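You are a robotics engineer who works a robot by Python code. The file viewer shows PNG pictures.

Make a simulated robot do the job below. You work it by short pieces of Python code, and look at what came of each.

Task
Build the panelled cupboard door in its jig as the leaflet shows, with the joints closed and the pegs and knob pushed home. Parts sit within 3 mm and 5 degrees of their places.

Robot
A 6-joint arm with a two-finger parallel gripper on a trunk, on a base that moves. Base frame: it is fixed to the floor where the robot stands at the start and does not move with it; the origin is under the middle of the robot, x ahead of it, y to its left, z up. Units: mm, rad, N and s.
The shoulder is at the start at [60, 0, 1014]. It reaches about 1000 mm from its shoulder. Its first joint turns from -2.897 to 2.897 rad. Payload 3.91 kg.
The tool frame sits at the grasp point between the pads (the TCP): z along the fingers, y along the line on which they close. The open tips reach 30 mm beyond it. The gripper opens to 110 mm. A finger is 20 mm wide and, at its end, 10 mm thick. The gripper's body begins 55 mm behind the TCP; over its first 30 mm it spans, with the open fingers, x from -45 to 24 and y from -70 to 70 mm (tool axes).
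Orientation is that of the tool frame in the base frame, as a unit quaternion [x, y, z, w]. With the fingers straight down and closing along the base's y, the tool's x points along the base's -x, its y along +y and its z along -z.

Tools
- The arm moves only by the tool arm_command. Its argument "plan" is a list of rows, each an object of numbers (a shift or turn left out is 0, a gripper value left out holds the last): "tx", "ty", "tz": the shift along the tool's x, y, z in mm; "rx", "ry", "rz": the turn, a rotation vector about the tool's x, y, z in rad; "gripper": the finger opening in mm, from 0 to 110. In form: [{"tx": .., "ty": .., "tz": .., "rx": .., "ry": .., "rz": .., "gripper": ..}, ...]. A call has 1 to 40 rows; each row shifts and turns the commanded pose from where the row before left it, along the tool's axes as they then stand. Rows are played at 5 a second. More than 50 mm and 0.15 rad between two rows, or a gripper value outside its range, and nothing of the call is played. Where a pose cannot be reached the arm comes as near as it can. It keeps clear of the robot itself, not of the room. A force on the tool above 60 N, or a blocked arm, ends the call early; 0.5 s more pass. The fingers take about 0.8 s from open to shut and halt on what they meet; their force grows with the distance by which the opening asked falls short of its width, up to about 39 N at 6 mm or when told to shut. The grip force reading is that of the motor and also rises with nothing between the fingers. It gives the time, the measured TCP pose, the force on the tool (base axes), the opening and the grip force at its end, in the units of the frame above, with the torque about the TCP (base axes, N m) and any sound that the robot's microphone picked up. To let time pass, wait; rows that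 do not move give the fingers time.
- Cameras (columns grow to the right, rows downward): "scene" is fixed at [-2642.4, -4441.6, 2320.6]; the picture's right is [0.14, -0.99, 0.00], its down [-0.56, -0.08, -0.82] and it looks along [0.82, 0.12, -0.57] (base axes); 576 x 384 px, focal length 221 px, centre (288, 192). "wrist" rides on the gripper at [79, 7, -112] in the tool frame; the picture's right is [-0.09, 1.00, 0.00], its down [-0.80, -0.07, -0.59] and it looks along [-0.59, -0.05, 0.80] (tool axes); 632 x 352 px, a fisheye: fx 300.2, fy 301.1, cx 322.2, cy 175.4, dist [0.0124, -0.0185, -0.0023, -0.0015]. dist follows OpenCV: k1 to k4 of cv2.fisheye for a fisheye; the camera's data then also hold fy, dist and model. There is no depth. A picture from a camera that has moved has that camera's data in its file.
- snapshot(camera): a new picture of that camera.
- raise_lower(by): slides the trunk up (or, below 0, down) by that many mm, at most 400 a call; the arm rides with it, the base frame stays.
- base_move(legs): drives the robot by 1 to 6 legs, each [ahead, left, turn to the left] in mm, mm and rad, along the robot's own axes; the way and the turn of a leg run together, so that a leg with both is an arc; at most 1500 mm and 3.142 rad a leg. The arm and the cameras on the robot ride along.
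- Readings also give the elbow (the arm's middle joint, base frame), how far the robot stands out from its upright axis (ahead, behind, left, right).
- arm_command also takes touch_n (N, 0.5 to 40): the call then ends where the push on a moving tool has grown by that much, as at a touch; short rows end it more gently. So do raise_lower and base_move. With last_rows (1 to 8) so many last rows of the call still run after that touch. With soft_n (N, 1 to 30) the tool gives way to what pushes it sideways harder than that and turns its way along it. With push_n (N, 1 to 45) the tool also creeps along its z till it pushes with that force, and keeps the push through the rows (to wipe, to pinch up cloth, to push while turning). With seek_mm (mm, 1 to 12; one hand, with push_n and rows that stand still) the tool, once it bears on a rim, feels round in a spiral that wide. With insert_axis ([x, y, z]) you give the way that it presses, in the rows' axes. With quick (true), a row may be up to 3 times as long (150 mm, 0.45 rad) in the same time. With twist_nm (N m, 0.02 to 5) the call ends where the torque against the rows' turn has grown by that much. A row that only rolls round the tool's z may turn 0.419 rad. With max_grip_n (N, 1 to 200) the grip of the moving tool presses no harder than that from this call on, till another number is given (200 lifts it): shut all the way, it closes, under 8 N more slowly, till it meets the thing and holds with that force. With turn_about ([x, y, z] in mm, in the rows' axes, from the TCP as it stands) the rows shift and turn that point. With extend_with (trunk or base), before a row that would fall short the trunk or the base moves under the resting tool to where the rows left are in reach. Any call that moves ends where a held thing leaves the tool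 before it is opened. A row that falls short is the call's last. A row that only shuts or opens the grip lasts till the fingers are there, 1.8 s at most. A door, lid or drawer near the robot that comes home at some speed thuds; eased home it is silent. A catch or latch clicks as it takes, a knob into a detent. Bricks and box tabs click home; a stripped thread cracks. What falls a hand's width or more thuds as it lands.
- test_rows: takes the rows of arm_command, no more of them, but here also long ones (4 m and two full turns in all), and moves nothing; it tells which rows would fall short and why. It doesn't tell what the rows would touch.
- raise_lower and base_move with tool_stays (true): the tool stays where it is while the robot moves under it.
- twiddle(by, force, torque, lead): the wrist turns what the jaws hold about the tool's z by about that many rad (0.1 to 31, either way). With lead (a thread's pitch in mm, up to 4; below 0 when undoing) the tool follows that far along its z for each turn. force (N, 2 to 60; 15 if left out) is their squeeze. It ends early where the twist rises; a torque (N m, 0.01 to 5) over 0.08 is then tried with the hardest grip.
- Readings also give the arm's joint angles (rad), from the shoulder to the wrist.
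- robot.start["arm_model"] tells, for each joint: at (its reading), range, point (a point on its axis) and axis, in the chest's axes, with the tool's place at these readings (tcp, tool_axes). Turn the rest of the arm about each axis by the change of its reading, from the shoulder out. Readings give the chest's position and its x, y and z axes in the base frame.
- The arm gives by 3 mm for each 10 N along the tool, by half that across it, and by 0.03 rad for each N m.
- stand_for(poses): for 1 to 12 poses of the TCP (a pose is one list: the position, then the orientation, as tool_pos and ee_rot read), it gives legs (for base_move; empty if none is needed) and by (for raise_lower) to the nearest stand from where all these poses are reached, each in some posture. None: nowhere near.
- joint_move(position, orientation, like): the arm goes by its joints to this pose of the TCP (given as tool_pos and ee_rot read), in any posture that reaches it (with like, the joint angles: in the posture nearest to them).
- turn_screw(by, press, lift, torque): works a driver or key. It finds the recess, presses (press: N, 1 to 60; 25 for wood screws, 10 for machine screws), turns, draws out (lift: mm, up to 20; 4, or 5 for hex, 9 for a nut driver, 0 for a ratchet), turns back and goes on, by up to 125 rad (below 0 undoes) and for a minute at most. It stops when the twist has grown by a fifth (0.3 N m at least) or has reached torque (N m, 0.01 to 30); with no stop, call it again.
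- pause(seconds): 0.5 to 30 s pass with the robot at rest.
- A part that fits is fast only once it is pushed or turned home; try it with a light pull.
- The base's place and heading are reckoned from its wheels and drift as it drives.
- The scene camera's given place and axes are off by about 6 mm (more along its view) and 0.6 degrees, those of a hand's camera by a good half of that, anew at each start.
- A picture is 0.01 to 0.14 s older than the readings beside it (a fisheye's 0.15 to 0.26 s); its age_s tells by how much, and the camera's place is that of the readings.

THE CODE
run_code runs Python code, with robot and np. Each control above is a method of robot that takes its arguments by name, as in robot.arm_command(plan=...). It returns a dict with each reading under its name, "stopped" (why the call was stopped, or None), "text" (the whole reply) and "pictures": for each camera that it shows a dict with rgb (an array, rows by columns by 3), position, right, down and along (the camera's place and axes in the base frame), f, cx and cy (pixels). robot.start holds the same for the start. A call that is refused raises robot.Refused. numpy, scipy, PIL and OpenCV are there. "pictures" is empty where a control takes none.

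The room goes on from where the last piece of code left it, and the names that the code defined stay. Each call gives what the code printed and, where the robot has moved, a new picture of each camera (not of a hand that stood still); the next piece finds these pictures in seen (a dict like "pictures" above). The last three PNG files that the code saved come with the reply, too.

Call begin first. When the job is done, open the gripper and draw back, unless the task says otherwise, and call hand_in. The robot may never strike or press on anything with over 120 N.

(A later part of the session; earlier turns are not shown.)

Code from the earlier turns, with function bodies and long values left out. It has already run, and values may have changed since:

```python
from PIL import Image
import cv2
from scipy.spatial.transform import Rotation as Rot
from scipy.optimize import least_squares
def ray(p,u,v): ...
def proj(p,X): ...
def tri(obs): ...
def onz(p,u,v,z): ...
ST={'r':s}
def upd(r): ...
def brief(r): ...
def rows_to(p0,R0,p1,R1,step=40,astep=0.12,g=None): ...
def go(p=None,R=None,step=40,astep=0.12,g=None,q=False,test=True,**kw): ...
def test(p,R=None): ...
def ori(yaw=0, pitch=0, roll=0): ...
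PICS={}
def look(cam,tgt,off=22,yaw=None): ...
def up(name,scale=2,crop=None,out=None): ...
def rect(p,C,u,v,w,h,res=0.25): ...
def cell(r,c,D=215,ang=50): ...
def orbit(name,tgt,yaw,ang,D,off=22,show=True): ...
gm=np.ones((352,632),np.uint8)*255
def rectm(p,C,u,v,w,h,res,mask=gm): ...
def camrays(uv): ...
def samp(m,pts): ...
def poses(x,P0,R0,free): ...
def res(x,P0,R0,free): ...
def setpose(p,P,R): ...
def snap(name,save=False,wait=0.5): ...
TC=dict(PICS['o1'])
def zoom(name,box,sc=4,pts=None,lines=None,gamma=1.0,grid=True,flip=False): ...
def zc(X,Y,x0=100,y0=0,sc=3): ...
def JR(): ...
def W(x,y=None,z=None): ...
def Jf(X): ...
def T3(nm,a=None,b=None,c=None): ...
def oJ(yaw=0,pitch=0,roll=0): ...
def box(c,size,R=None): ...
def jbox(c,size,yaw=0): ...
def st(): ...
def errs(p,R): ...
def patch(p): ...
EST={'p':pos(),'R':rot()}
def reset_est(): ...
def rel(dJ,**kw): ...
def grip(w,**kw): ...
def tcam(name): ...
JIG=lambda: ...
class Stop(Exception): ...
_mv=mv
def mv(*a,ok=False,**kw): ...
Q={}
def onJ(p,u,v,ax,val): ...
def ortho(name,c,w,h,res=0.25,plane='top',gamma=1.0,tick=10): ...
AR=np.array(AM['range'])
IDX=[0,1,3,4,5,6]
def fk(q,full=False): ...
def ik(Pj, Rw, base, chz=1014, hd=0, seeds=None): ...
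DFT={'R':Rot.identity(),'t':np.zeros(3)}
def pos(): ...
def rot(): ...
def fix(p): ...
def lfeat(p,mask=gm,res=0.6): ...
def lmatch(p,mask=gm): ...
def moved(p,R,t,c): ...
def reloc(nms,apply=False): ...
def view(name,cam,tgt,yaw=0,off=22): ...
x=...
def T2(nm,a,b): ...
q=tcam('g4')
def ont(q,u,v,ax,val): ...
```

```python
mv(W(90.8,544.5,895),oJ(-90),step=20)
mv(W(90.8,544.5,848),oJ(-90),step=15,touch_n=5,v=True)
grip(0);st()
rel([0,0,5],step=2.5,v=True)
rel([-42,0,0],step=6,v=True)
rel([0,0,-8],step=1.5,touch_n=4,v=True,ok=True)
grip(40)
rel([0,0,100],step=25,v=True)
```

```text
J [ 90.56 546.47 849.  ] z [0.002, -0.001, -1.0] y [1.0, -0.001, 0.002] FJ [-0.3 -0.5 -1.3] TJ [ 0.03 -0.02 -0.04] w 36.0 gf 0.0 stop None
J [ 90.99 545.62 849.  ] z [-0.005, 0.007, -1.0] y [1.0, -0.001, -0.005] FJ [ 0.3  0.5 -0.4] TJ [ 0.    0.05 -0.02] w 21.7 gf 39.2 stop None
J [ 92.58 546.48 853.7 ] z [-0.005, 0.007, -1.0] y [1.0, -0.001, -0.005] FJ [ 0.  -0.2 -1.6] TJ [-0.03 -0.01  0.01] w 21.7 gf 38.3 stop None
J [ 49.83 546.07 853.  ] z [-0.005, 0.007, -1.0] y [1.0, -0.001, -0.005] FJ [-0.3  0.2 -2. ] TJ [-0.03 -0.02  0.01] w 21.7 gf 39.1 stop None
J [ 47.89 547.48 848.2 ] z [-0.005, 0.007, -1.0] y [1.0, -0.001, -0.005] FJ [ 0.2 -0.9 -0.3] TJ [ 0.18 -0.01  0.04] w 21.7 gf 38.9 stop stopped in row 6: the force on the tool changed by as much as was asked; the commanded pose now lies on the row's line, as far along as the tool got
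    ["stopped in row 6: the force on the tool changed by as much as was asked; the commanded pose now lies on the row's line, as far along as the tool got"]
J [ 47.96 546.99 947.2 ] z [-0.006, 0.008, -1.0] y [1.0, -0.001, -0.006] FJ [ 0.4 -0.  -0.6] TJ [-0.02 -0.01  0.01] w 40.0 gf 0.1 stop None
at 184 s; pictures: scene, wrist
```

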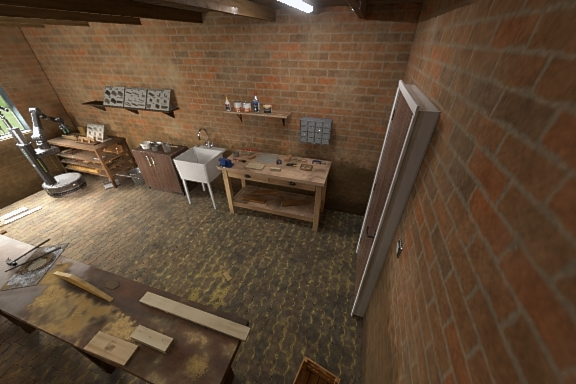

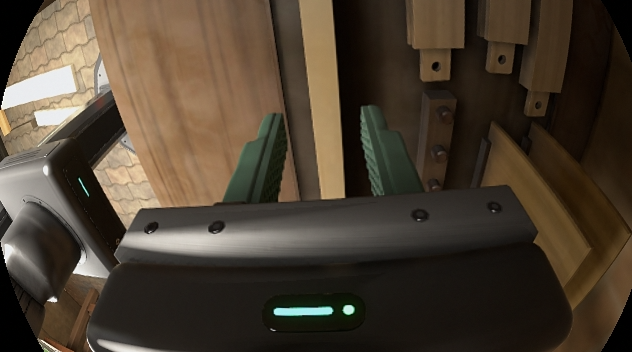

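```python
R1=oJ(-90+1.9)
mv(W(141.7,648.3,950),R1,g=58)
mv(W(141.7,648.3,880),R1,v=True)
snap('g9')
zoom('g9',(200,0,440,210),4,gamma=0.7,lines=jbox([141.7,648.3,816.2],[44.5,160,22],1.9)).save('a.png')
mv(W(141.7,648.3,843),R1,step=10,touch_n=5,v=True)
rel([0,0,-11],step=1.2,touch_n=3,ok=True)
```

```text
J [143.84 648.42 879.5 ] z [0.001, 0.002, -1.0] y [0.999, 0.035, 0.001] FJ [-0.6 -0.2 -0.1] TJ [ 0.03  0.04 -0.02] w 58.0 gf 0.0 stop None
J [142.8  646.64 842.7 ] z [0.001, 0.002, -1.0] y [0.999, 0.035, 0.001] FJ [-0.6  0.1  0.5] TJ [ 0.   -0.03  0.02] w 58.0 gf 0.1 stop None
J [141.74 648.3  837.  ] z [0.001, 0.002, -1.0] y [0.999, 0.035, 0.001] FJ [0.1 1.2 0.5] TJ [ 0.02  0.   -0.01] w 58.0 gf 0.1 stop stopped in row 9: the force on the tool changed by as much as was asked; the commanded pose now lies on the row's line, as far along as the tool got
    ["stopped in row 9: the force on the tool changed by as much as was asked; the commanded pose now lies on the row's line, as far along as the tool got"]
at 190 s; pictures: scene, wrist, a.png
```

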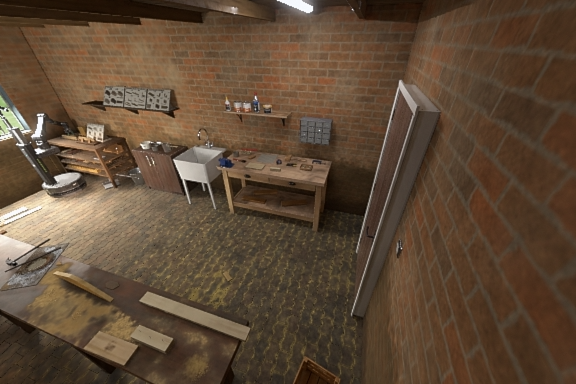

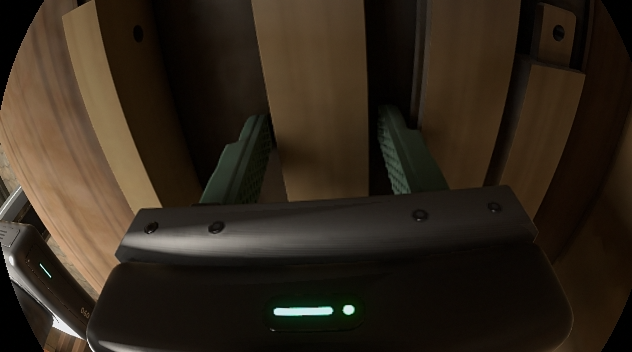

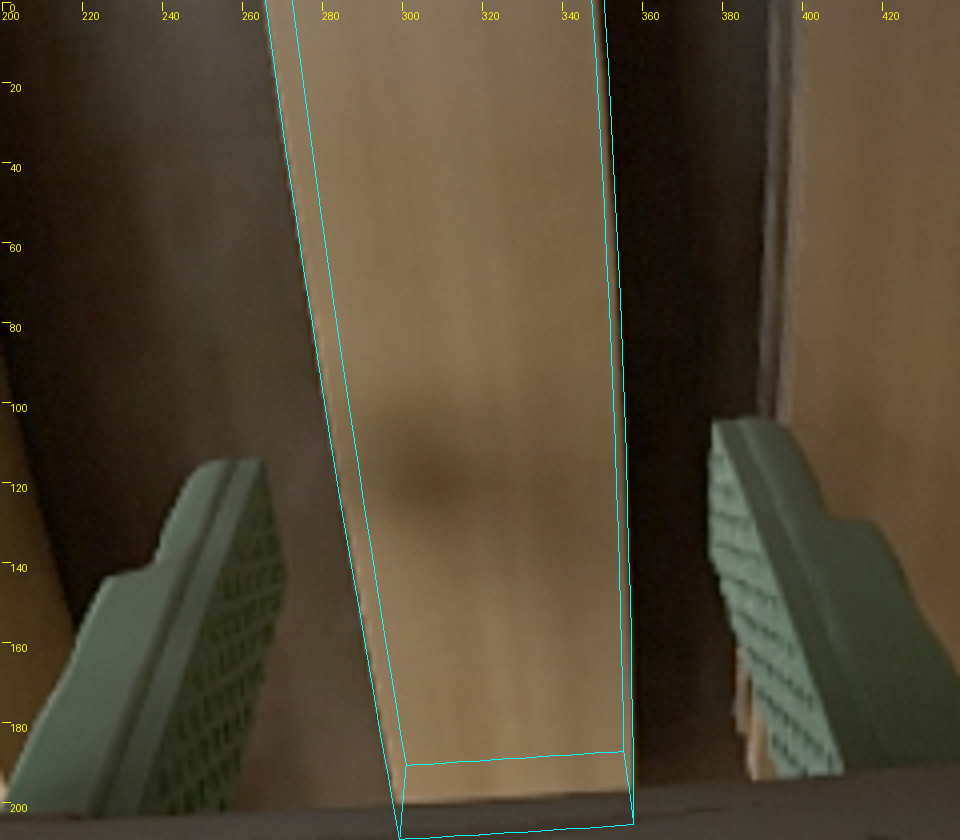

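```python
rel([0,0,1.0]);grip(0);st()
snap('h0')
rel([0,0,12],step=4,v=True)
snap('h1')
def edges_along(q,A,B,n=25,w=4):
    # sub-pixel edge points near the projected segment A-B
    g=cv2.GaussianBlur(cv2.cvtColor(q['rgb'],cv2.COLOR_RGB2GRAY).astype(np.float32),(0,0),0.6)
    X=np.linspace(A,B,n);uv=proj(q,X);t=np.gradient(uv,axis=0);t/=np.linalg.norm(t,axis=1)[:,None];nn=np.stack([-t[:,1],t[:,0]],1)
    ss=np.arange(-w,w+0.01,0.1);out=[]
    for c,n_,t_ in zip(uv,nn,t):
        if not(2<c[0]<629 and 2<c[1]<349): continue
        pr=0
        for k in(-1,0,1):
            P=(c+k*t_+ss[:,None]*n_).astype(np.float32);pr=pr+cv2.remap(g,P[:,:1].copy(),P[:,1:].copy(),cv2.INTER_CUBIC,borderMode=cv2.BORDER_REPLICATE)[:,0]
        d=np.abs(np.convolve(np.gradient(pr),np.ones(7)/7,'same'));i=np.argmax(d);k=(d>0.6*d[i])&(np.abs(np.arange(len(d))-i)<15)
        out.append(c+n_*np.sum(ss[k]*d[k])/np.sum(d[k]))
    return np.array(out)
def railfit(name,z0=9.3,Wd=44.0):
    q=tcam(name);res=[]
    for sy in(-1,1):
        E=edges_along(q,np.array([64,sy*22.2+0.5,z0]),np.array([18,sy*22.2+0.5,z0]))
        P=np.array([ont(q,u,v,2,z0) for u,v in E]);c=np.polyfit(P[:,0],P[:,1],1);res.append(c)
    for x in(20,60):
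        a,b=np.polyval(res[0],x),np.polyval(res[1],x);print(name,'x',x,'edges',round(a,2),round(b,2),'width',round(b-a,2),'mid',round((a+b)/2,2),'z',round((z0+113.6)*Wd/(b-a)-113.6,2))
railfit('h0');railfit('h1')
zoom('h1',(200,0,440,210),4,gamma=0.7).save('a.png')
```

```text
J [142.12 647.14 836.8 ] z [-0.003, -0.0, -1.0] y [0.999, 0.036, -0.003] FJ [-0.9 -0.  -0.2] TJ [ 0.11 -0.05  0.01] w 43.2 gf 39.1 stop None
J [140.59 647.21 849.5 ] z [-0.003, -0.003, -1.0] y [0.999, 0.036, -0.003] FJ [ 0.2 -0.3 -0.7] TJ [-0.01  0.02 -0.01] w 43.2 gf 39.0 stop None
h0 x 20 edges -21.52 22.2 width 43.72 mid 0.34 z 10.09
h0 x 60 edges -21.66 22.02 width 43.67 mid 0.18 z 10.22
h1 x 20 edges -21.53 22.19 width 43.72 mid 0.33 z 10.09
h1 x 60 edges -21.66 22.01 width 43.68 mid 0.17 z 10.21
at 194 s; pictures: scene, wrist, a.png
```

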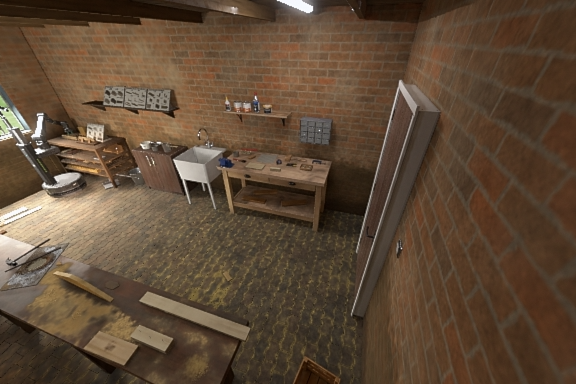

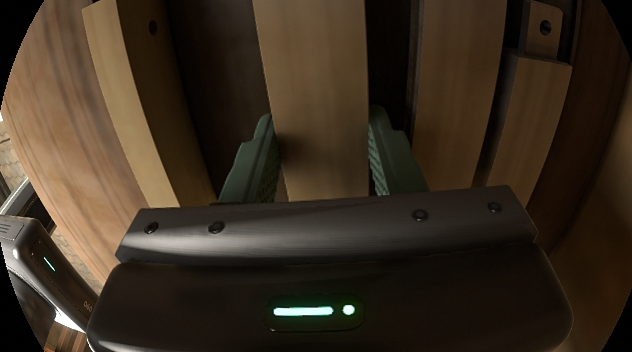

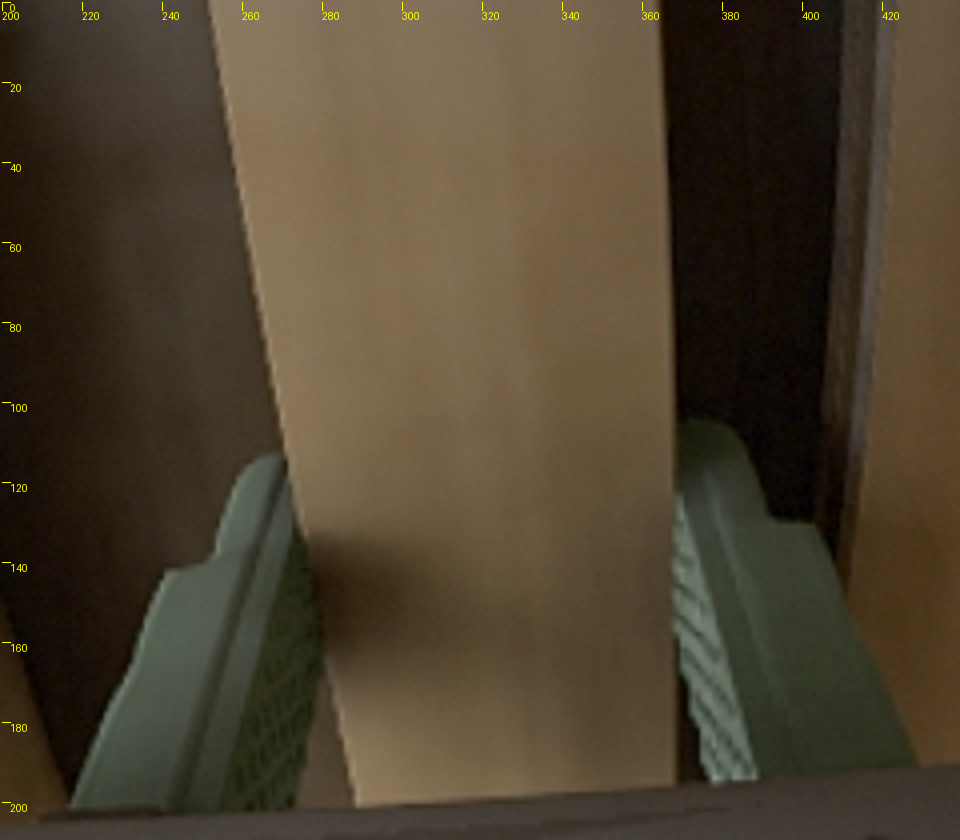

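```python
def baseJ():
    c=DFT['R'].apply(ST['r']['chest position'])+DFT['t'];ax=(JR().inv()*DFT['R']).apply(ST['r']['chest axes'][0]);return Jf(c),np.degrees(np.arctan2(ax[1],ax[0]))
print(baseJ(),ST['r']['chest axes'])
b=baseJ()[0]
for cz in(1014,1125):
    for y in(168,0,-168): print(cz,y,ik((-20.5,y,978),oJ(0,90),b[:2],cz))
def testpath(wps):
    p0,R0=EST['p'],EST['R'];rows=[]
    for p,R in wps:
        rows+=rows_to(p0,R0,np.array(p),R,150,0.3);p0,R0=np.array(p),R
    print(len(rows));return robot.test_rows(plan=rows)['text']
wps=[(W(142,648,920),R1),(W(20,400,960),oJ(-60)),(W(0,100,1050),oJ(-32)),(W(0,100,1050),oJ(-32,90)),(W(-20,168,1030),oJ(0,90)),(W(-20,168,975),oJ(0,90))]
print(testpath(wps))
```

```text
(array([-497.35,  370.71, 1014.5 ]), np.float64(0.1411196973963389)) [[0.9884, -0.1521, -0.0017], [0.1521, 0.9884, -0.0012], [0.0018, 0.0009, 1.0]]
1014 168 [array([ 0.58,  0.84,  2.26, -0.58, -1.53,  0.03]), array([ 0.9 ,  0.79,  2.02,  2.21,  1.37, -2.88])]
1014 0 [array([ 0.97,  0.91,  1.91, -0.99, -1.39,  0.27]), array([ 1.11,  0.87,  1.62,  1.95,  1.3 , -2.54])]
1014 -168 [array([ 1.16,  1.08,  1.42, -1.23, -1.33,  0.6 ]), array([ 1.22,  1.04,  1.13,  1.77,  1.28, -2.2 ])]
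1125 168 [array([ 0.58,  1.21,  2.16, -0.59, -1.76, -0.13])]
1125 0 [array([ 0.97,  1.18,  1.84, -0.97, -1.5 ,  0.1 ]), array([ 1.11,  1.14,  1.55,  1.99,  1.38, -2.73])]
1125 -168 [array([ 1.16,  1.3 ,  1.36, -1.2 , -1.38,  0.46]), array([ 1.22,  1.26,  1.07,  1.81,  1.32, -2.35])]
15
would fall short: row 10, 11, 12, 13, 14, 15 (row 10: the arm can't take that pose from this posture; short by 1.0 mm and 0.262 rad; another posture of the arm reaches the last pose; with extend_with the robot looks for a place from which the rows are in reach)
at 194 s; pictures: scene, wrist
```

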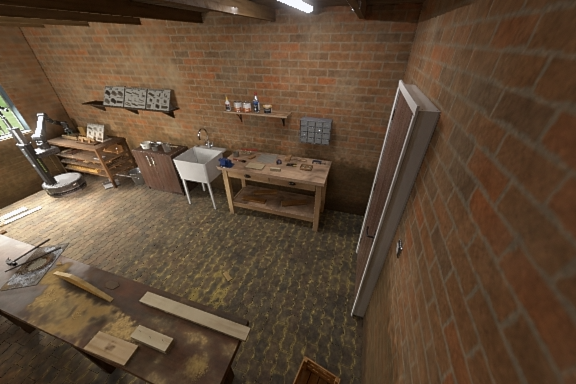

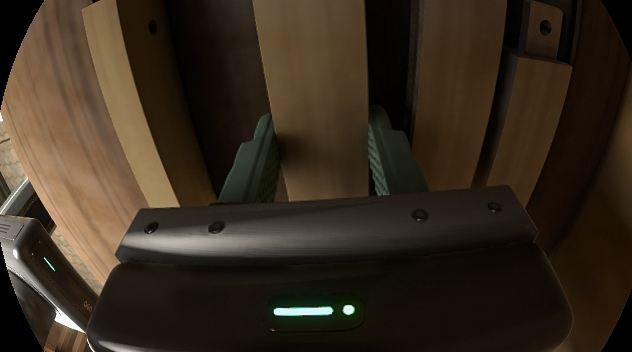

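```python
for y in(168,100,0):
    wps=[(W(142,648,920),R1),(W(20,400,960),oJ(-45)),(W(-20,y,1030),oJ(0)),(W(-20,y,1030),oJ(0,90)),(W(-20,168,1030),oJ(0,90)),(W(-20,168,975),oJ(0,90))]
    print(y,testpath(wps))
def track(wps,q0=None,n=8):
    q=np.array(q0 if q0 is not None else ST['r']['joint angles'])[IDX];b,hd=baseJ();p0,R0=EST['p'],EST['R']
    for p,R in wps:
        d=(R0.inv()*R).as_rotvec()
        for i in range(1,n+1):
            o=ik(Jf(p0+(p-p0)*i/n),R0*Rot.from_rotvec(d*i/n),b[:2],b[2],hd,seeds=[np.clip(q,AR[IDX,0]+1e-3,AR[IDX,1]-1e-3)])
            if not o: print('fail',i);return
            if np.abs(o[0]-q).max()>0.5 or i==n: print(i,o[0])
            q=o[0]
        p0,R0=p,R
    return q
track(wps)
```

```text
15
168 every row is in reach
15
100 every row is in reach
16
0 every row is in reach
8 [-0.54  0.95  0.99  0.    1.19  2.08]
8 [-0.2   0.55  1.61  0.    0.98  0.99]
8 [ 0.61  0.66  1.2   0.    1.28 -0.61]
8 [ 1.11  0.75  1.62  1.92  1.25 -2.42]
8 [ 0.9   0.62  2.02  2.18  1.26 -2.73]
8 [ 0.9   0.81  2.02  2.22  1.37 -2.89]
at 194 s; pictures: scene, wrist
```

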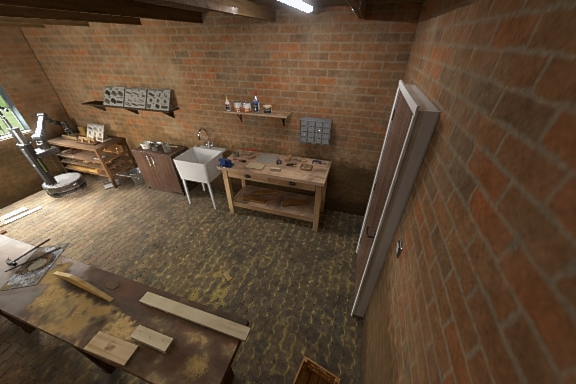

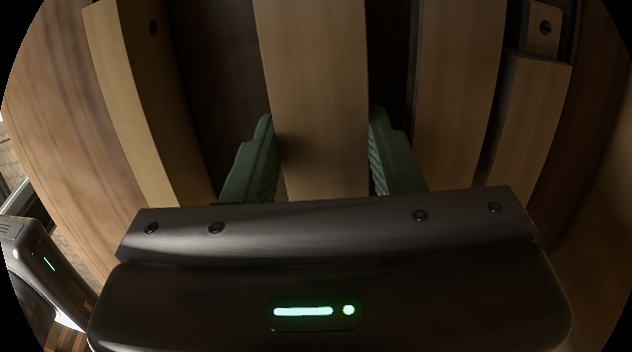

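```python
mv(W(142,648,920),R1,step=10)
mv(W(10,400,950),oJ(-45),step=12,astep=0.05,v=True)
mv(W(-20,80,1032),oJ(0),step=12,astep=0.05,v=True)
mv(W(-20,80,1035),oJ(0,90),step=12,astep=0.05,v=True)
mv(W(-20.5,168,1030),oJ(0,90),step=10,v=True)
print(ST['r']['joint angles'])
snap('i1');railfit('i1');up('i1')
```

```text
J [  8.55 398.42 949.1 ] z [-0.006, -0.0, -1.0] y [0.713, 0.701, -0.005] FJ [ 0.4 -0.  -0.6] TJ [-0.02 -0.    0.02] w 43.2 gf 39.0 stop None
J [ -19.49   81.37 1034.7 ] z [0.002, -0.006, -1.0] y [0.007, 1.0, -0.006] FJ [-0.2  0.5 -0.5] TJ [-0.03  0.01  0.02] w 43.2 gf 39.2 stop None
J [ -21.33   80.78 1035.5 ] z [1.0, 0.001, 0.0] y [-0.001, 1.0, -0.001] FJ [ 1.  -0.7 -0.5] TJ [-0.01 -0.01  0.05] w 43.2 gf 39.3 stop None
J [ -22.9   167.89 1028.3 ] z [1.0, 0.001, 0.0] y [-0.001, 1.0, -0.001] FJ [ 0.5  0.8 -0.9] TJ [0.   0.   0.01] w 43.2 gf 39.6 stop None
[0.894, 0.611, 0.0, 2.026, 2.189, 1.262, -2.74]
i1 x 20 edges -21.12 22.44 width 43.55 mid 0.66 z 10.56
i1 x 60 edges -21.65 22.18 width 43.84 mid 0.26 z 9.76
at 218 s; pictures: scene, wrist, i1.png
```

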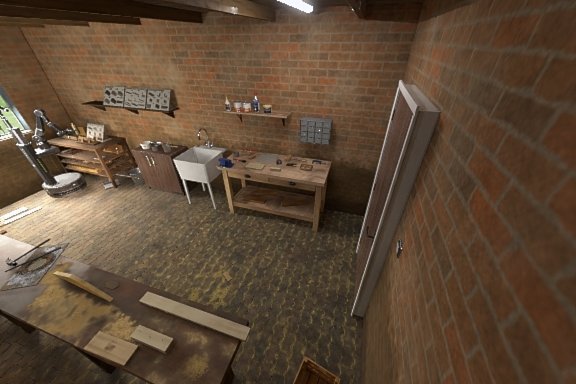

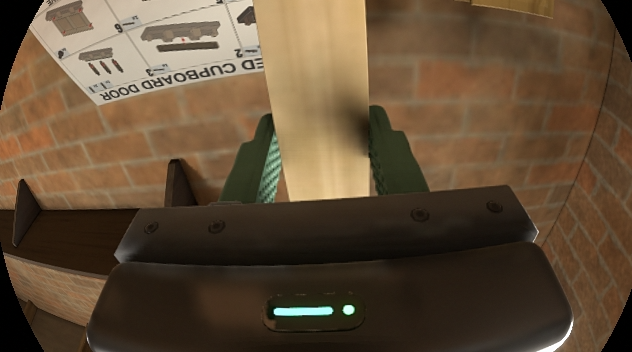

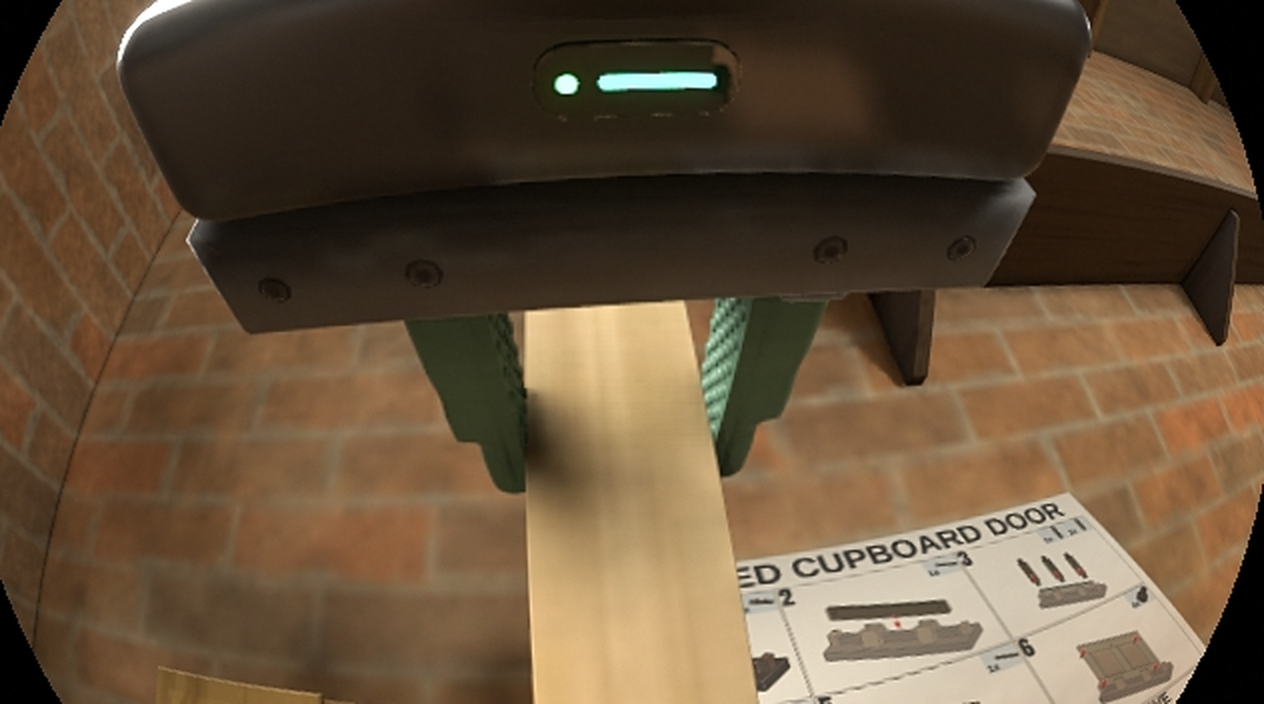

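```python
gmr=gm.copy();cv2.fillPoly(gmr,[np.array([(240,0),(380,0),(440,200),(205,200)])],0)
def where(name,mask=gmr,v=True):
    # tool pose from the leaflet, with a prior from the readings
    p=PICS[name];X,uv=lmatch(p,mask)
    if len(X)<10: print('no leaflet');return None
    c=p['tp'];Rc=np.stack([p['right'],p['down'],p['along']],1)
    Rt=Rc@np.stack([TC['right'],TC['down'],TC['along']],1).T;tp=p['position']-Rt@TC['position']
    def f(x):
        q=moved(p,Rot.from_rotvec(x[3:]/1000),x[:3],tp)
        return np.r_[(proj(q,X)-uv).ravel()/0.3/np.sqrt(max(1,len(X)/12)),x[:3]/1.5,x[3:]/3]
    o=least_squares(f,np.zeros(6),loss='soft_l1');P=tp+o.x[:3];R=Rot.from_rotvec(o.x[3:]/1000)*Rot.from_matrix(Rt)
    sd=np.sqrt(np.diag(np.linalg.inv(o.jac.T@o.jac)))
    if v: print(name,len(X),'vis',Jf(P),'read',Jf(c),'est',Jf(EST['p']),'rot vs est',JR().inv().apply((R*EST['R'].inv()).as_rotvec())*1000,'sd',sd)
    return P,R
mv(W(-20.8,167.7,1014),oJ(0,90),step=5,v=True)
snap('i2');w=where('i2');print('tip',Jf(w[0]+w[1].apply([111,0,20.7])))
```

```text
J [ -21.89  167.23 1015.1 ] z [1.0, -0.001, 0.0] y [0.001, 1.0, -0.003] FJ [-0.9  0.3 -0.8] TJ [-0.03 -0.    0.  ] w 43.2 gf 38.3 stop None
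i2 440 vis [ -22.01  168.22 1013.73] read [ -21.89  167.23 1015.1 ] est [ -21.24  167.51 1014.44] rot vs est [-0.78  0.91 -0.76] sd [0.91 0.46 0.59 1.29 2.07 2.09]
tip [ -1.41 168.02 902.71]
at 219 s; pictures: scene, wrist
```

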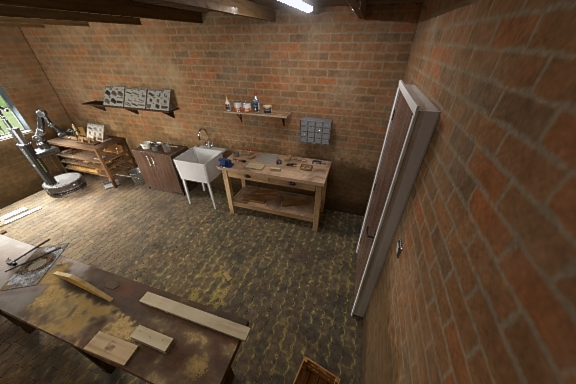

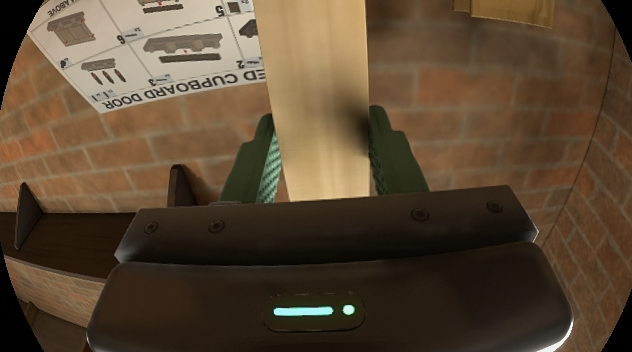

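```python
rel([0.9,-0.3,0])
rel([0,0,-14],step=1.5,touch_n=4,ok=True,v=True)
```

```text
J [ -20.43  168.88 1009.8 ] z [1.0, 0.001, 0.0] y [-0.001, 1.0, -0.001] FJ [-0.3 -0.6 -0.8] TJ [ 0.   -0.01 -0.01] w 43.2 gf 39.1 stop stopped in row 6: the force on the tool changed by as much as was asked; the commanded pose now lies on the row's line, as far along as the tool got
    ["stopped in row 6: the force on the tool changed by as much as was asked; the commanded pose now lies on the row's line, as far along as the tool got"]
at 221 s; pictures: scene, wrist
```

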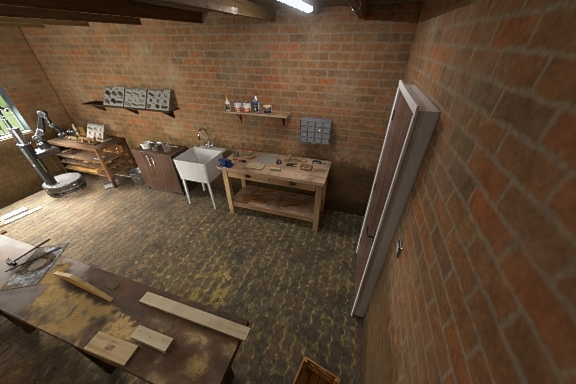

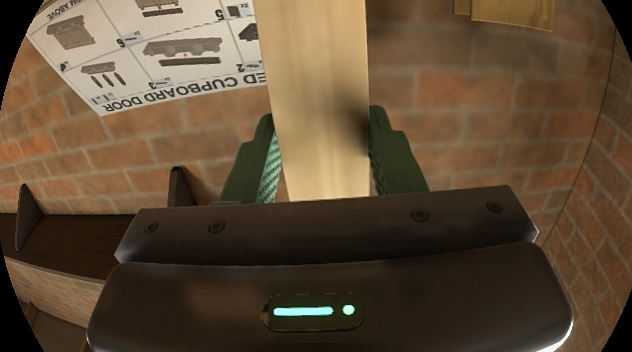

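```python
def ft(n=4):
    r=upd(robot.arm_command(plan=[{}]*n));return JR().inv().apply(r['ft_force']),JR().inv().apply(r['wrist_torque'])
def stepz(d,n=1,lim=14):
    for i in range(n):
        r=rel(d,hold=3);F=JR().inv().apply(r['ft_force']);print(Jf(pos()),'F',F.round(1),'T',JR().inv().apply(r['wrist_torque']).round(2))
        if np.linalg.norm(F)>lim: break
stepz([0,0,-0.7],5,10)
```

```text
['mean force: [0.08, -0.01, -0.64]']
[ -20.24  167.69 1007.9 ] F [ 0.3 -0.1 -1.1] T [ 0.02 -0.01  0.01]
    ['mean force: [-0.11, -0.02, -0.53]']
[ -19.69  167.38 1009.3 ] F [ 0.1 -0.2 -1.4] T [-0.01  0.02  0.  ]
    ['mean force: [-0.03, -0.12, -0.68]']
[ -20.17  166.59 1007.5 ] F [-0.1 -0.4 -0.9] T [-0.06  0.04  0.01]
    ['mean force: [-0.11, -0.43, -0.95]']
[ -20.21  168.11 1006.7 ] F [-0.2 -0.4 -0.7] T [-0.04  0.05 -0.03]
    ['mean force: [0.16, -0.03, -0.62]']
[ -21.07  168.48 1005.9 ] F [ 0.5 -0.4 -0.5] T [ 0.02 -0.01  0.02]
at 226 s; pictures: scene, wrist
```

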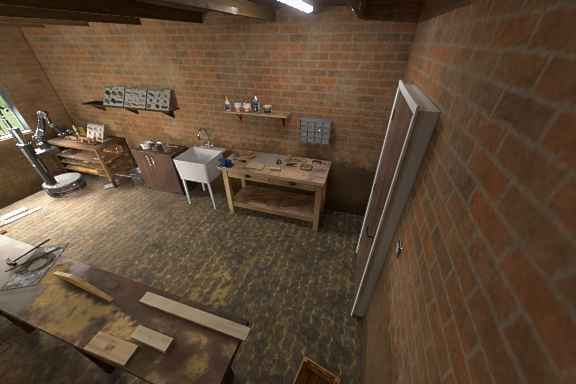

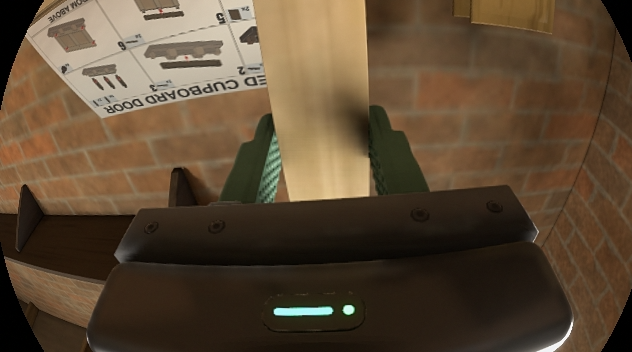

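```python
rel([0,0,-33],step=2,touch_n=10,ok=True,v=True)
```

```text
J [-19.38 166.72 980.5 ] z [1.0, -0.001, 0.0] y [0.001, 1.0, 0.0] FJ [ 0.5 -0.5  2.4] TJ [ 0.11 -0.06 -0.01] w 43.2 gf 38.5 stop stopped in row 17: the force on the tool changed by as much as was asked; the commanded pose now lies on the row's line, as far along as the tool got
    ["stopped in row 17: the force on the tool changed by as much as was asked; the commanded pose now lies on the row's line, as far along as the tool got"]
at 230 s; pictures: scene, wrist
```

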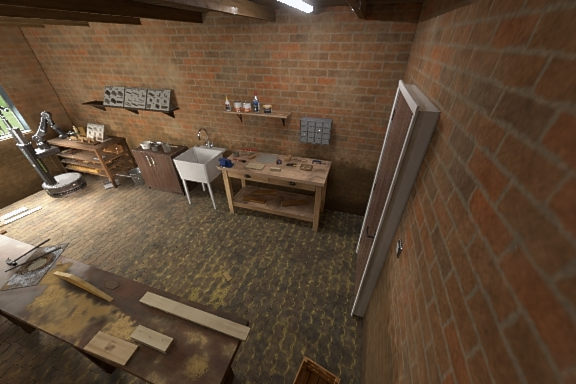

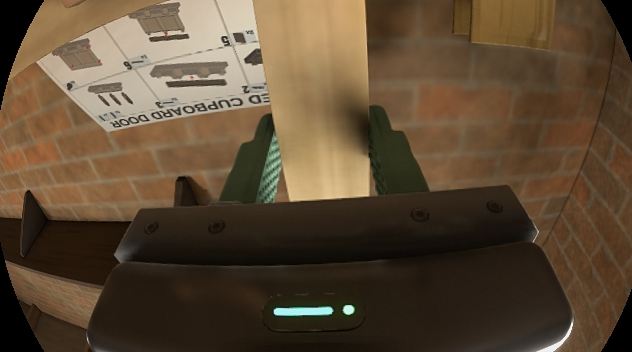

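```python
stepz([0,0,-1],7,22)
```

```text
['mean force: [0.51, -0.09, 2.83]']
[-19.38 166.72 980.5 ] F [-0.2  0.1  1.6] T [ 0.07 -0.06  0.  ]
    ['mean force: [-0.18, -1.35, 6.17]']
[-19.61 166.88 980.4 ] F [ 0.1 -0.6  6.7] T [ 0.01 -0.11 -0.03]
    ['mean force: [0.15, -0.18, 9.41]']
[-19.69 166.77 980.4 ] F [0.1 0.2 8.7] T [ 0.11 -0.09 -0.01]
    ['mean force: [-1.81, 0.29, 13.09]']
[-19.59 166.78 980.4 ] F [-1.5 -0.1 12.4] T [ 0.13 -0.01 -0.02]
    ['mean force: [-0.75, -1.31, 15.63]']
[-20.41 167.47 978.5 ] F [ 0.7 -1.4 14.8] T [ 0.11 -0.22 -0.02]
    ['mean force: [-1.02, -2.03, 21.03]']
[-20.52 167.55 978.4 ] F [-1.4 -1.8 22.1] T [ 0.12 -0.19 -0.02]
at 235 s; pictures: scene, wrist
```

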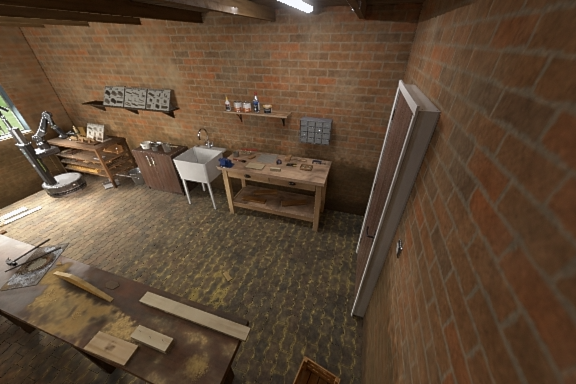

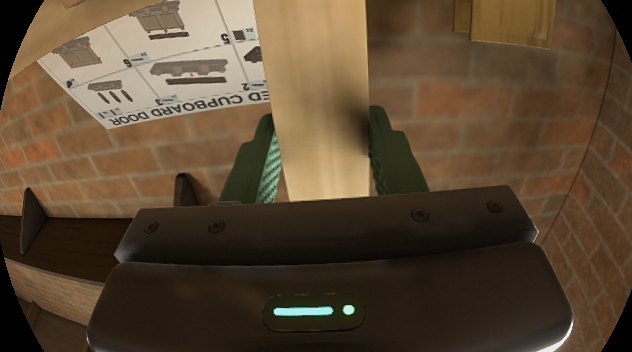

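```python
def mforce(r):
    for l in r['text'].split('\n'):
        if l.startswith('mean force'): return JR().inv().apply(eval(l.split(':')[1]))
    return JR().inv().apply(r['ft_force'])
_mv0=_mv
def _mv(p=None,R=None,step=40,astep=0.12,g=None,gain=0.4,v=False,hold=0,**kw):
    p0,R0=EST['p'],EST['R']
    p=p0 if p is None else np.array(p,float);R=R0 if R is None else R
    rows=rows_to(p0,R0,p,R,step,astep,g)+[{}]*hold
    for i in range(0,len(rows),40):
        r=upd(robot.arm_command(plan=rows[i:i+40],**kw))
        if r['stopped']: break
    if r['stopped'] or any(k in kw for k in('push_n','soft_n','seek_mm')) or np.linalg.norm(pos()-p)>(8 if gain else 20):
        reset_est()
    else:
        k=0.8 if np.linalg.norm(p-p0)>120 else gain
        EST['p']=p+k*(pos()-p);EST['R']=Rot.from_rotvec(gain*0.7*(rot()*R.inv()).as_rotvec())*R
    ex=[l for l in r['text'].split('\n') if not any(l.startswith(k) for k in('time_s','tool_pos','ee_rot','ft_force','wrist_torque','width','finger_force','joint','elbow','trunk travel','robot x','stands out','chest','mean force','stopped in'))]
    if v or r['stopped']: st()
    if ex: print('   ',ex)
    return r
def stepz(d,n=1,lim=14):
    for i in range(n):
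        r=rel(d,hold=3);F=mforce(r);print(Jf(pos()),'F',F.round(1),'T',JR().inv().apply(r['wrist_torque']).round(2))
        if np.linalg.norm(F)>lim: break
    return F
rel([0,0,5.5],step=2,v=True)
grip(70);reset_est();st()
wps=[(W(-55,168,1000),oJ(0,90)),(W(-90,100,1030),oJ(0,90)),(W(-100,100,1000),oJ(0,45))]
print(testpath(wps))
mv(*wps[0],step=10);mv(*wps[1],step=20);mv(*wps[2],step=20,g=110)
view('n1',[-215,150,985],[-10,160,905],yaw=0)
zoom('n1',(200,0,440,210),4).save('a.png')
ortho('n1',[-11,160,920],120,130,0.15,'front').save('b.png')
```

```text
J [-20.13 167.61 979.8 ] z [1.0, -0.005, 0.005] y [0.005, 1.0, -0.004] FJ [-0.1 -2.7  4.4] TJ [-0.05 -0.01 -0.04] w 43.2 gf 39.4 stop None
J [-19.47 165.99 979.8 ] z [1.0, -0.002, 0.0] y [0.002, 1.0, -0.001] FJ [-0.   0.1  0. ] TJ [ 0.02 -0.07 -0.01] w 70.2 gf 0.1 stop None
5
every row is in reach
n1 [-79.   142.82 963.  ]
at 244 s; pictures: scene, wrist, a.png, b.png
```

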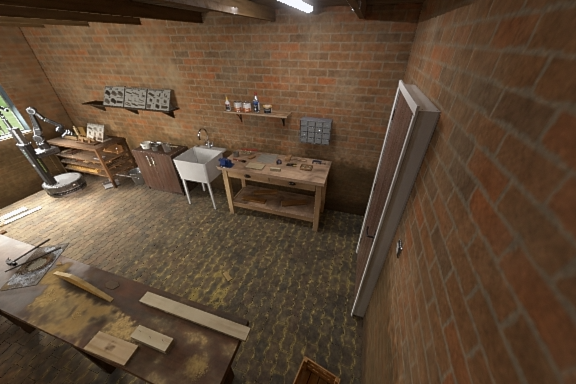

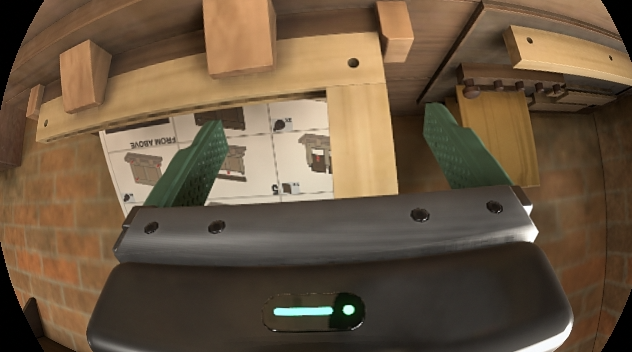

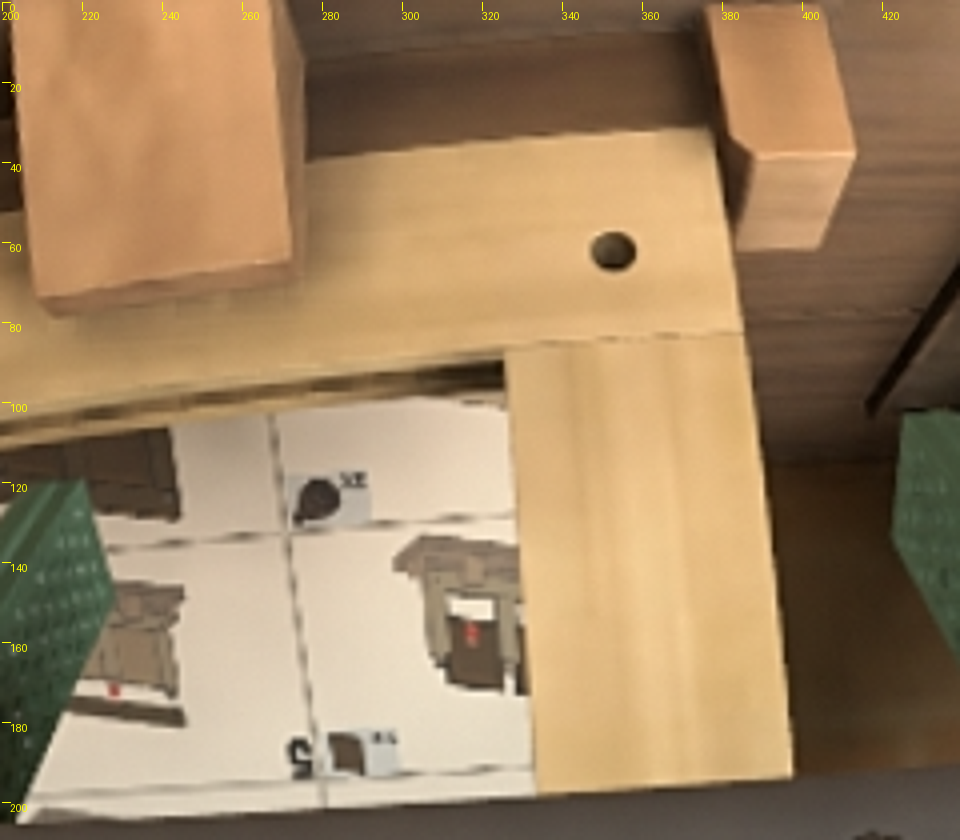

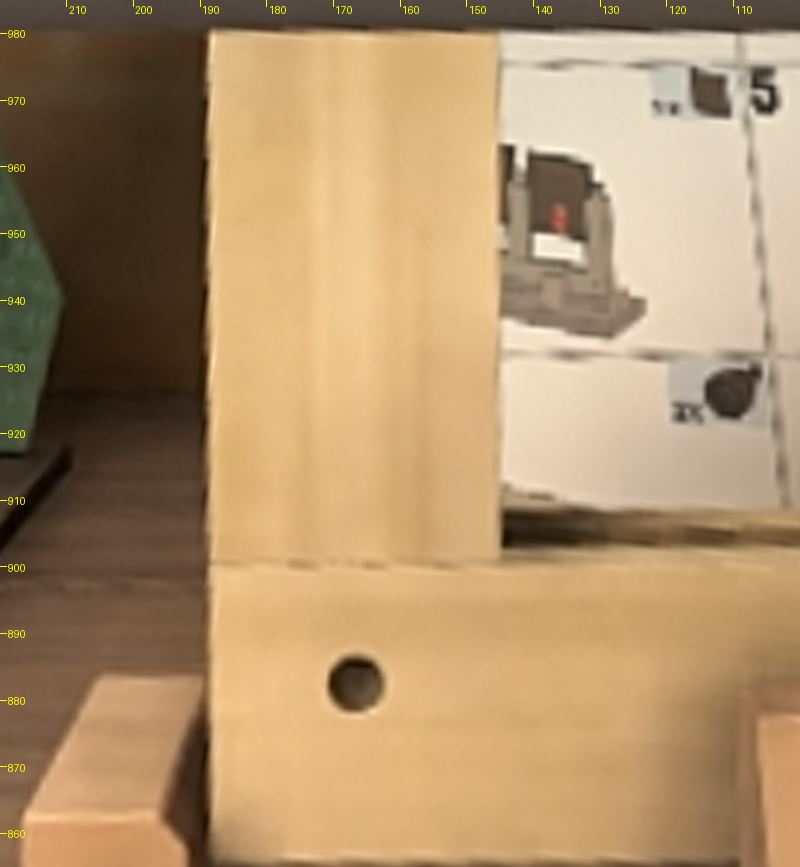

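```python
mv(W(-115,150,990),oJ(0,0),step=20)
mv(W(-110,420,1000),oJ(-45),g=53)
mv(W(120,650,960),oJ(-90))
mv(W(211.3,715,900),oJ(-90.3))
mv(W(211.3,715,868),oJ(-90.3),step=10,v=True)
snap('g10')
zoom('g10',(200,0,440,210),4,gamma=0.6,lines=jbox([211.2,657,816.5],[44,160,22],-0.3)+jbox([266.7,612.4,816.5],[44,160,22])).save('a.png')
```

```text
J [210.51 715.94 868.5 ] z [0.0, -0.003, -1.0] y [1.0, -0.003, 0.0] FJ [0.2 0.2 0.4] TJ [-0.05  0.01 -0.02] w 53.2 gf 0.1 stop None
at 254 s; pictures: scene, wrist, a.png
```

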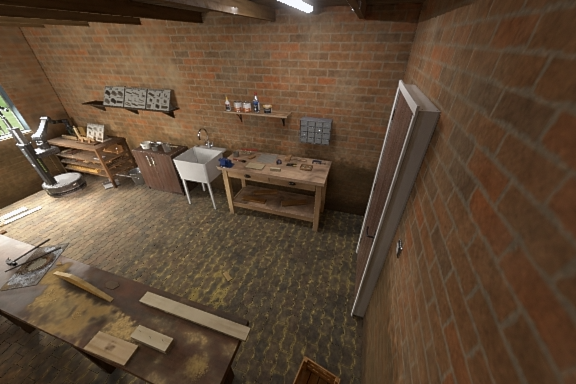

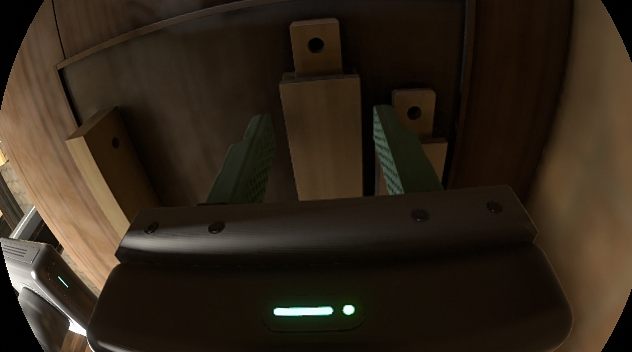

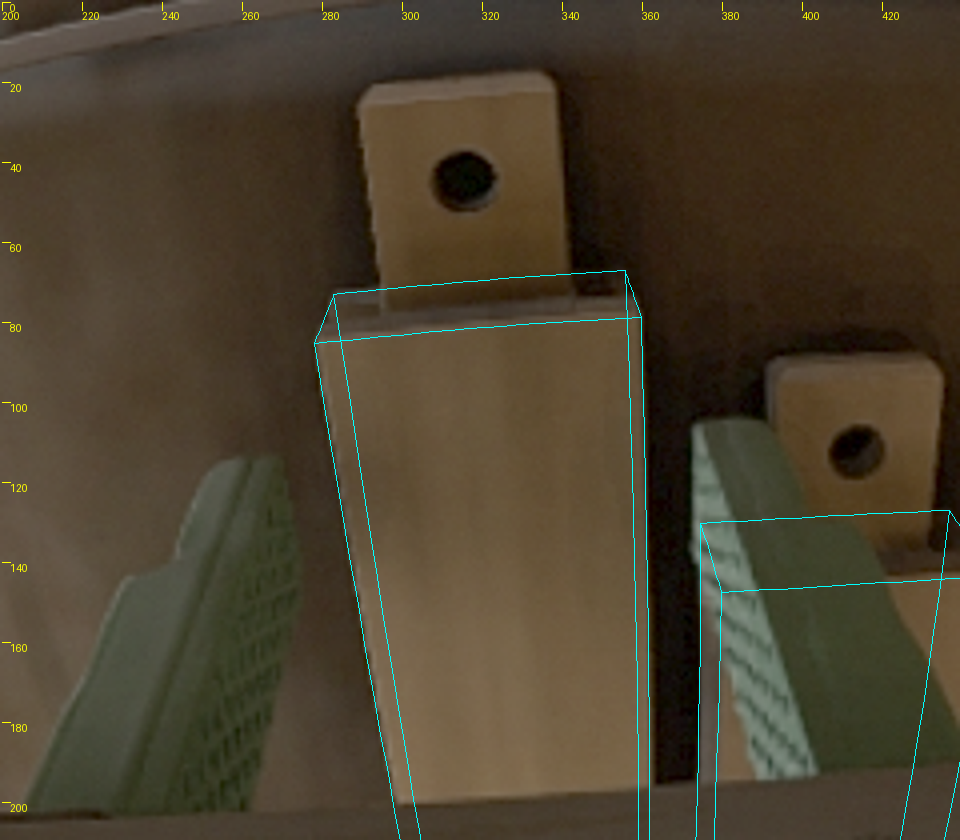

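```python
mv(W(211.5,715,838.5),oJ(-90.3),step=5,touch_n=4,v=True)
grip(0);st()
rel([0,0,4],step=2)
rel([-40,0,0],step=5,v=True)
rel([0,0,-4],step=1,v=True)
grip(62)
rel([0,0,45],step=15)
mv(W(171.3,657,885),oJ(-90.3),step=20,v=True)
snap('g11')
zoom('g11',(200,0,440,210),4,gamma=0.6,lines=jbox([171.3,657,816.5],[44,160,22],-0.3)).save('a.png')
```

```text
J [210.71 713.34 837.9 ] z [0.0, -0.003, -1.0] y [1.0, -0.003, 0.0] FJ [-0.7  0.3 -0.9] TJ [0.02 0.01 0.02] w 53.2 gf 0.1 stop None
J [212.39 712.99 837.8 ] z [0.002, -0.001, -1.0] y [1.0, -0.003, 0.002] FJ [-0.6  0.9  1. ] TJ [-0.2   0.06  0.01] w 43.5 gf 39.4 stop None
J [171.48 714.39 841.4 ] z [0.004, -0.001, -1.0] y [1.0, -0.002, 0.004] FJ [ 0.6 -0.2 -1.3] TJ [ 0.06 -0.03  0.01] w 43.5 gf 39.2 stop None
J [171.53 714.09 838.5 ] z [0.004, -0.001, -1.0] y [1.0, -0.002, 0.004] FJ [ 0.5 -0.5 -1.6] TJ [0. 0. 0.] w 43.5 gf 38.9 stop None
J [169.56 657.41 884.7 ] z [0.006, -0.002, -1.0] y [1.0, -0.006, 0.006] FJ [-0.1  0.4  0.3] TJ [0.03 0.02 0.01] w 62.2 gf 0.0 stop None
at 264 s; pictures: scene, wrist, a.png
```

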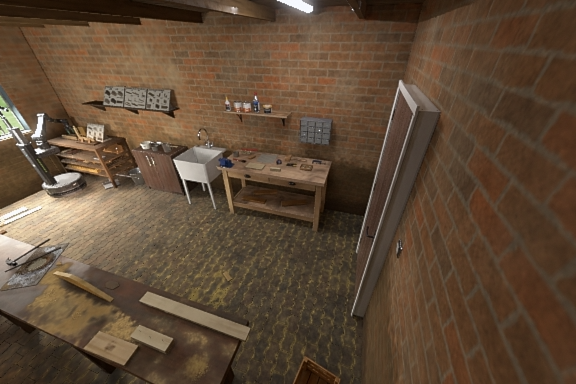

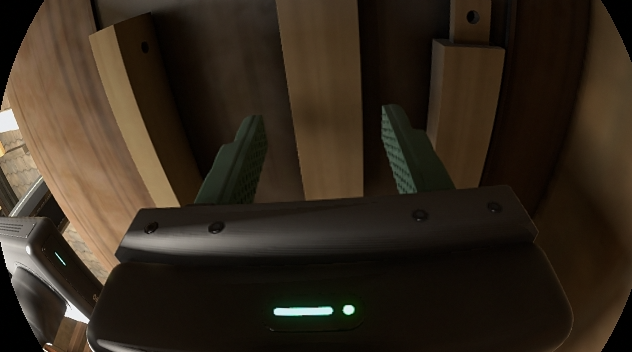

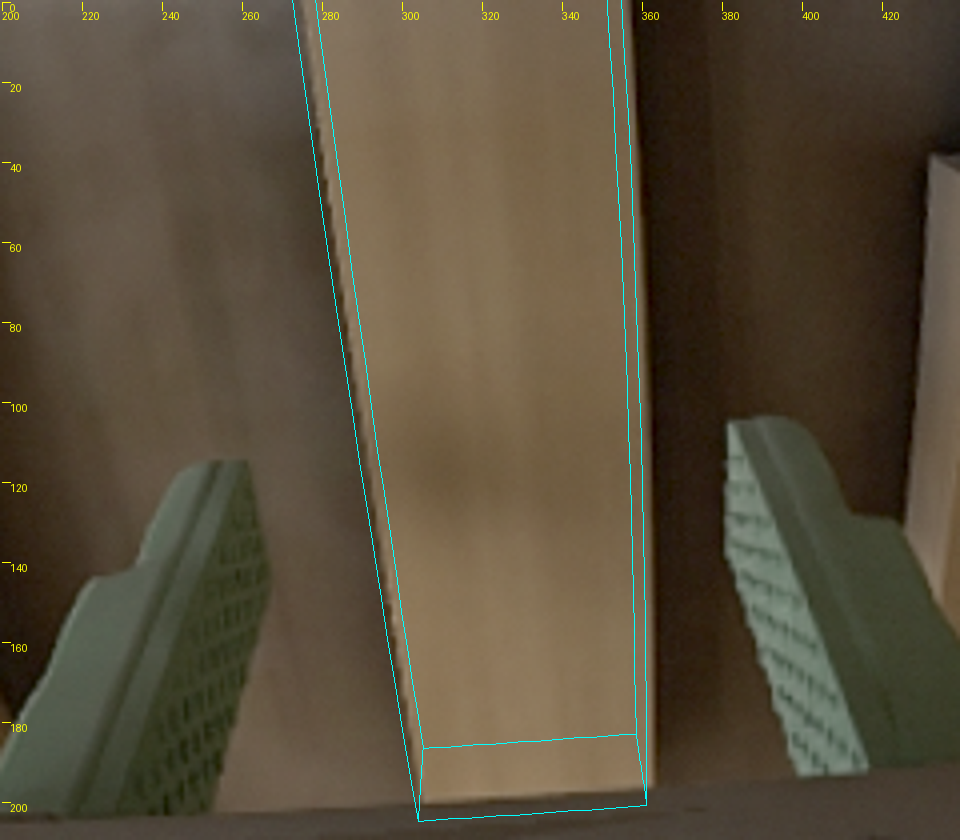

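```python
def pickrail(x,y,yaw):
    mv(W(x,y,843),oJ(yaw),step=10,touch_n=5)
    rel([0,0,-11],step=1.2,touch_n=3,ok=True)
    rel([0,0,1.0]);grip(0);st()
    rel([0,0,12],step=4,v=True)
    snap('h1');railfit('h1')
pickrail(172.4,657,-90.3)
wps=[(W(172,657,920),oJ(-90)),(W(-110,400,950),oJ(-90)),(W(-110,20,960),oJ(-90)),(W(-110,0,1000),oJ(0)),(W(-40,0,1035),oJ(0)),(W(-30,0,1035),oJ(0,90)),(W(-20,0,975),oJ(0,90))]
print(testpath(wps))
```

```text
J [173.05 657.14 836.2 ] z [-0.003, 0.003, -1.0] y [1.0, -0.005, -0.003] FJ [ 0.3 -1.   0.8] TJ [-0.03 -0.02 -0.05] w 62.2 gf 0.1 stop stopped in row 9: the force on the tool changed by as much as was asked; the commanded pose now lies on the row's line, as far along as the tool got
J [173.89 655.65 837.2 ] z [0.001, 0.002, -1.0] y [1.0, -0.006, 0.001] FJ [ 0.5 -0.3  0.6] TJ [-0.02  0.01  0.01] w 43.3 gf 39.1 stop None
J [173.28 656.27 848.6 ] z [-0.0, 0.003, -1.0] y [1.0, -0.006, -0.0] FJ [-0.8 -0.2 -0.5] TJ [0.01 0.03 0.03] w 43.3 gf 38.4 stop None
h1 x 20 edges -21.61 22.06 width 43.67 mid 0.23 z 10.23
h1 x 60 edges -21.68 22.05 width 43.73 mid 0.18 z 10.06
21
every row is in reach
at 272 s; pictures: scene, wrist
```

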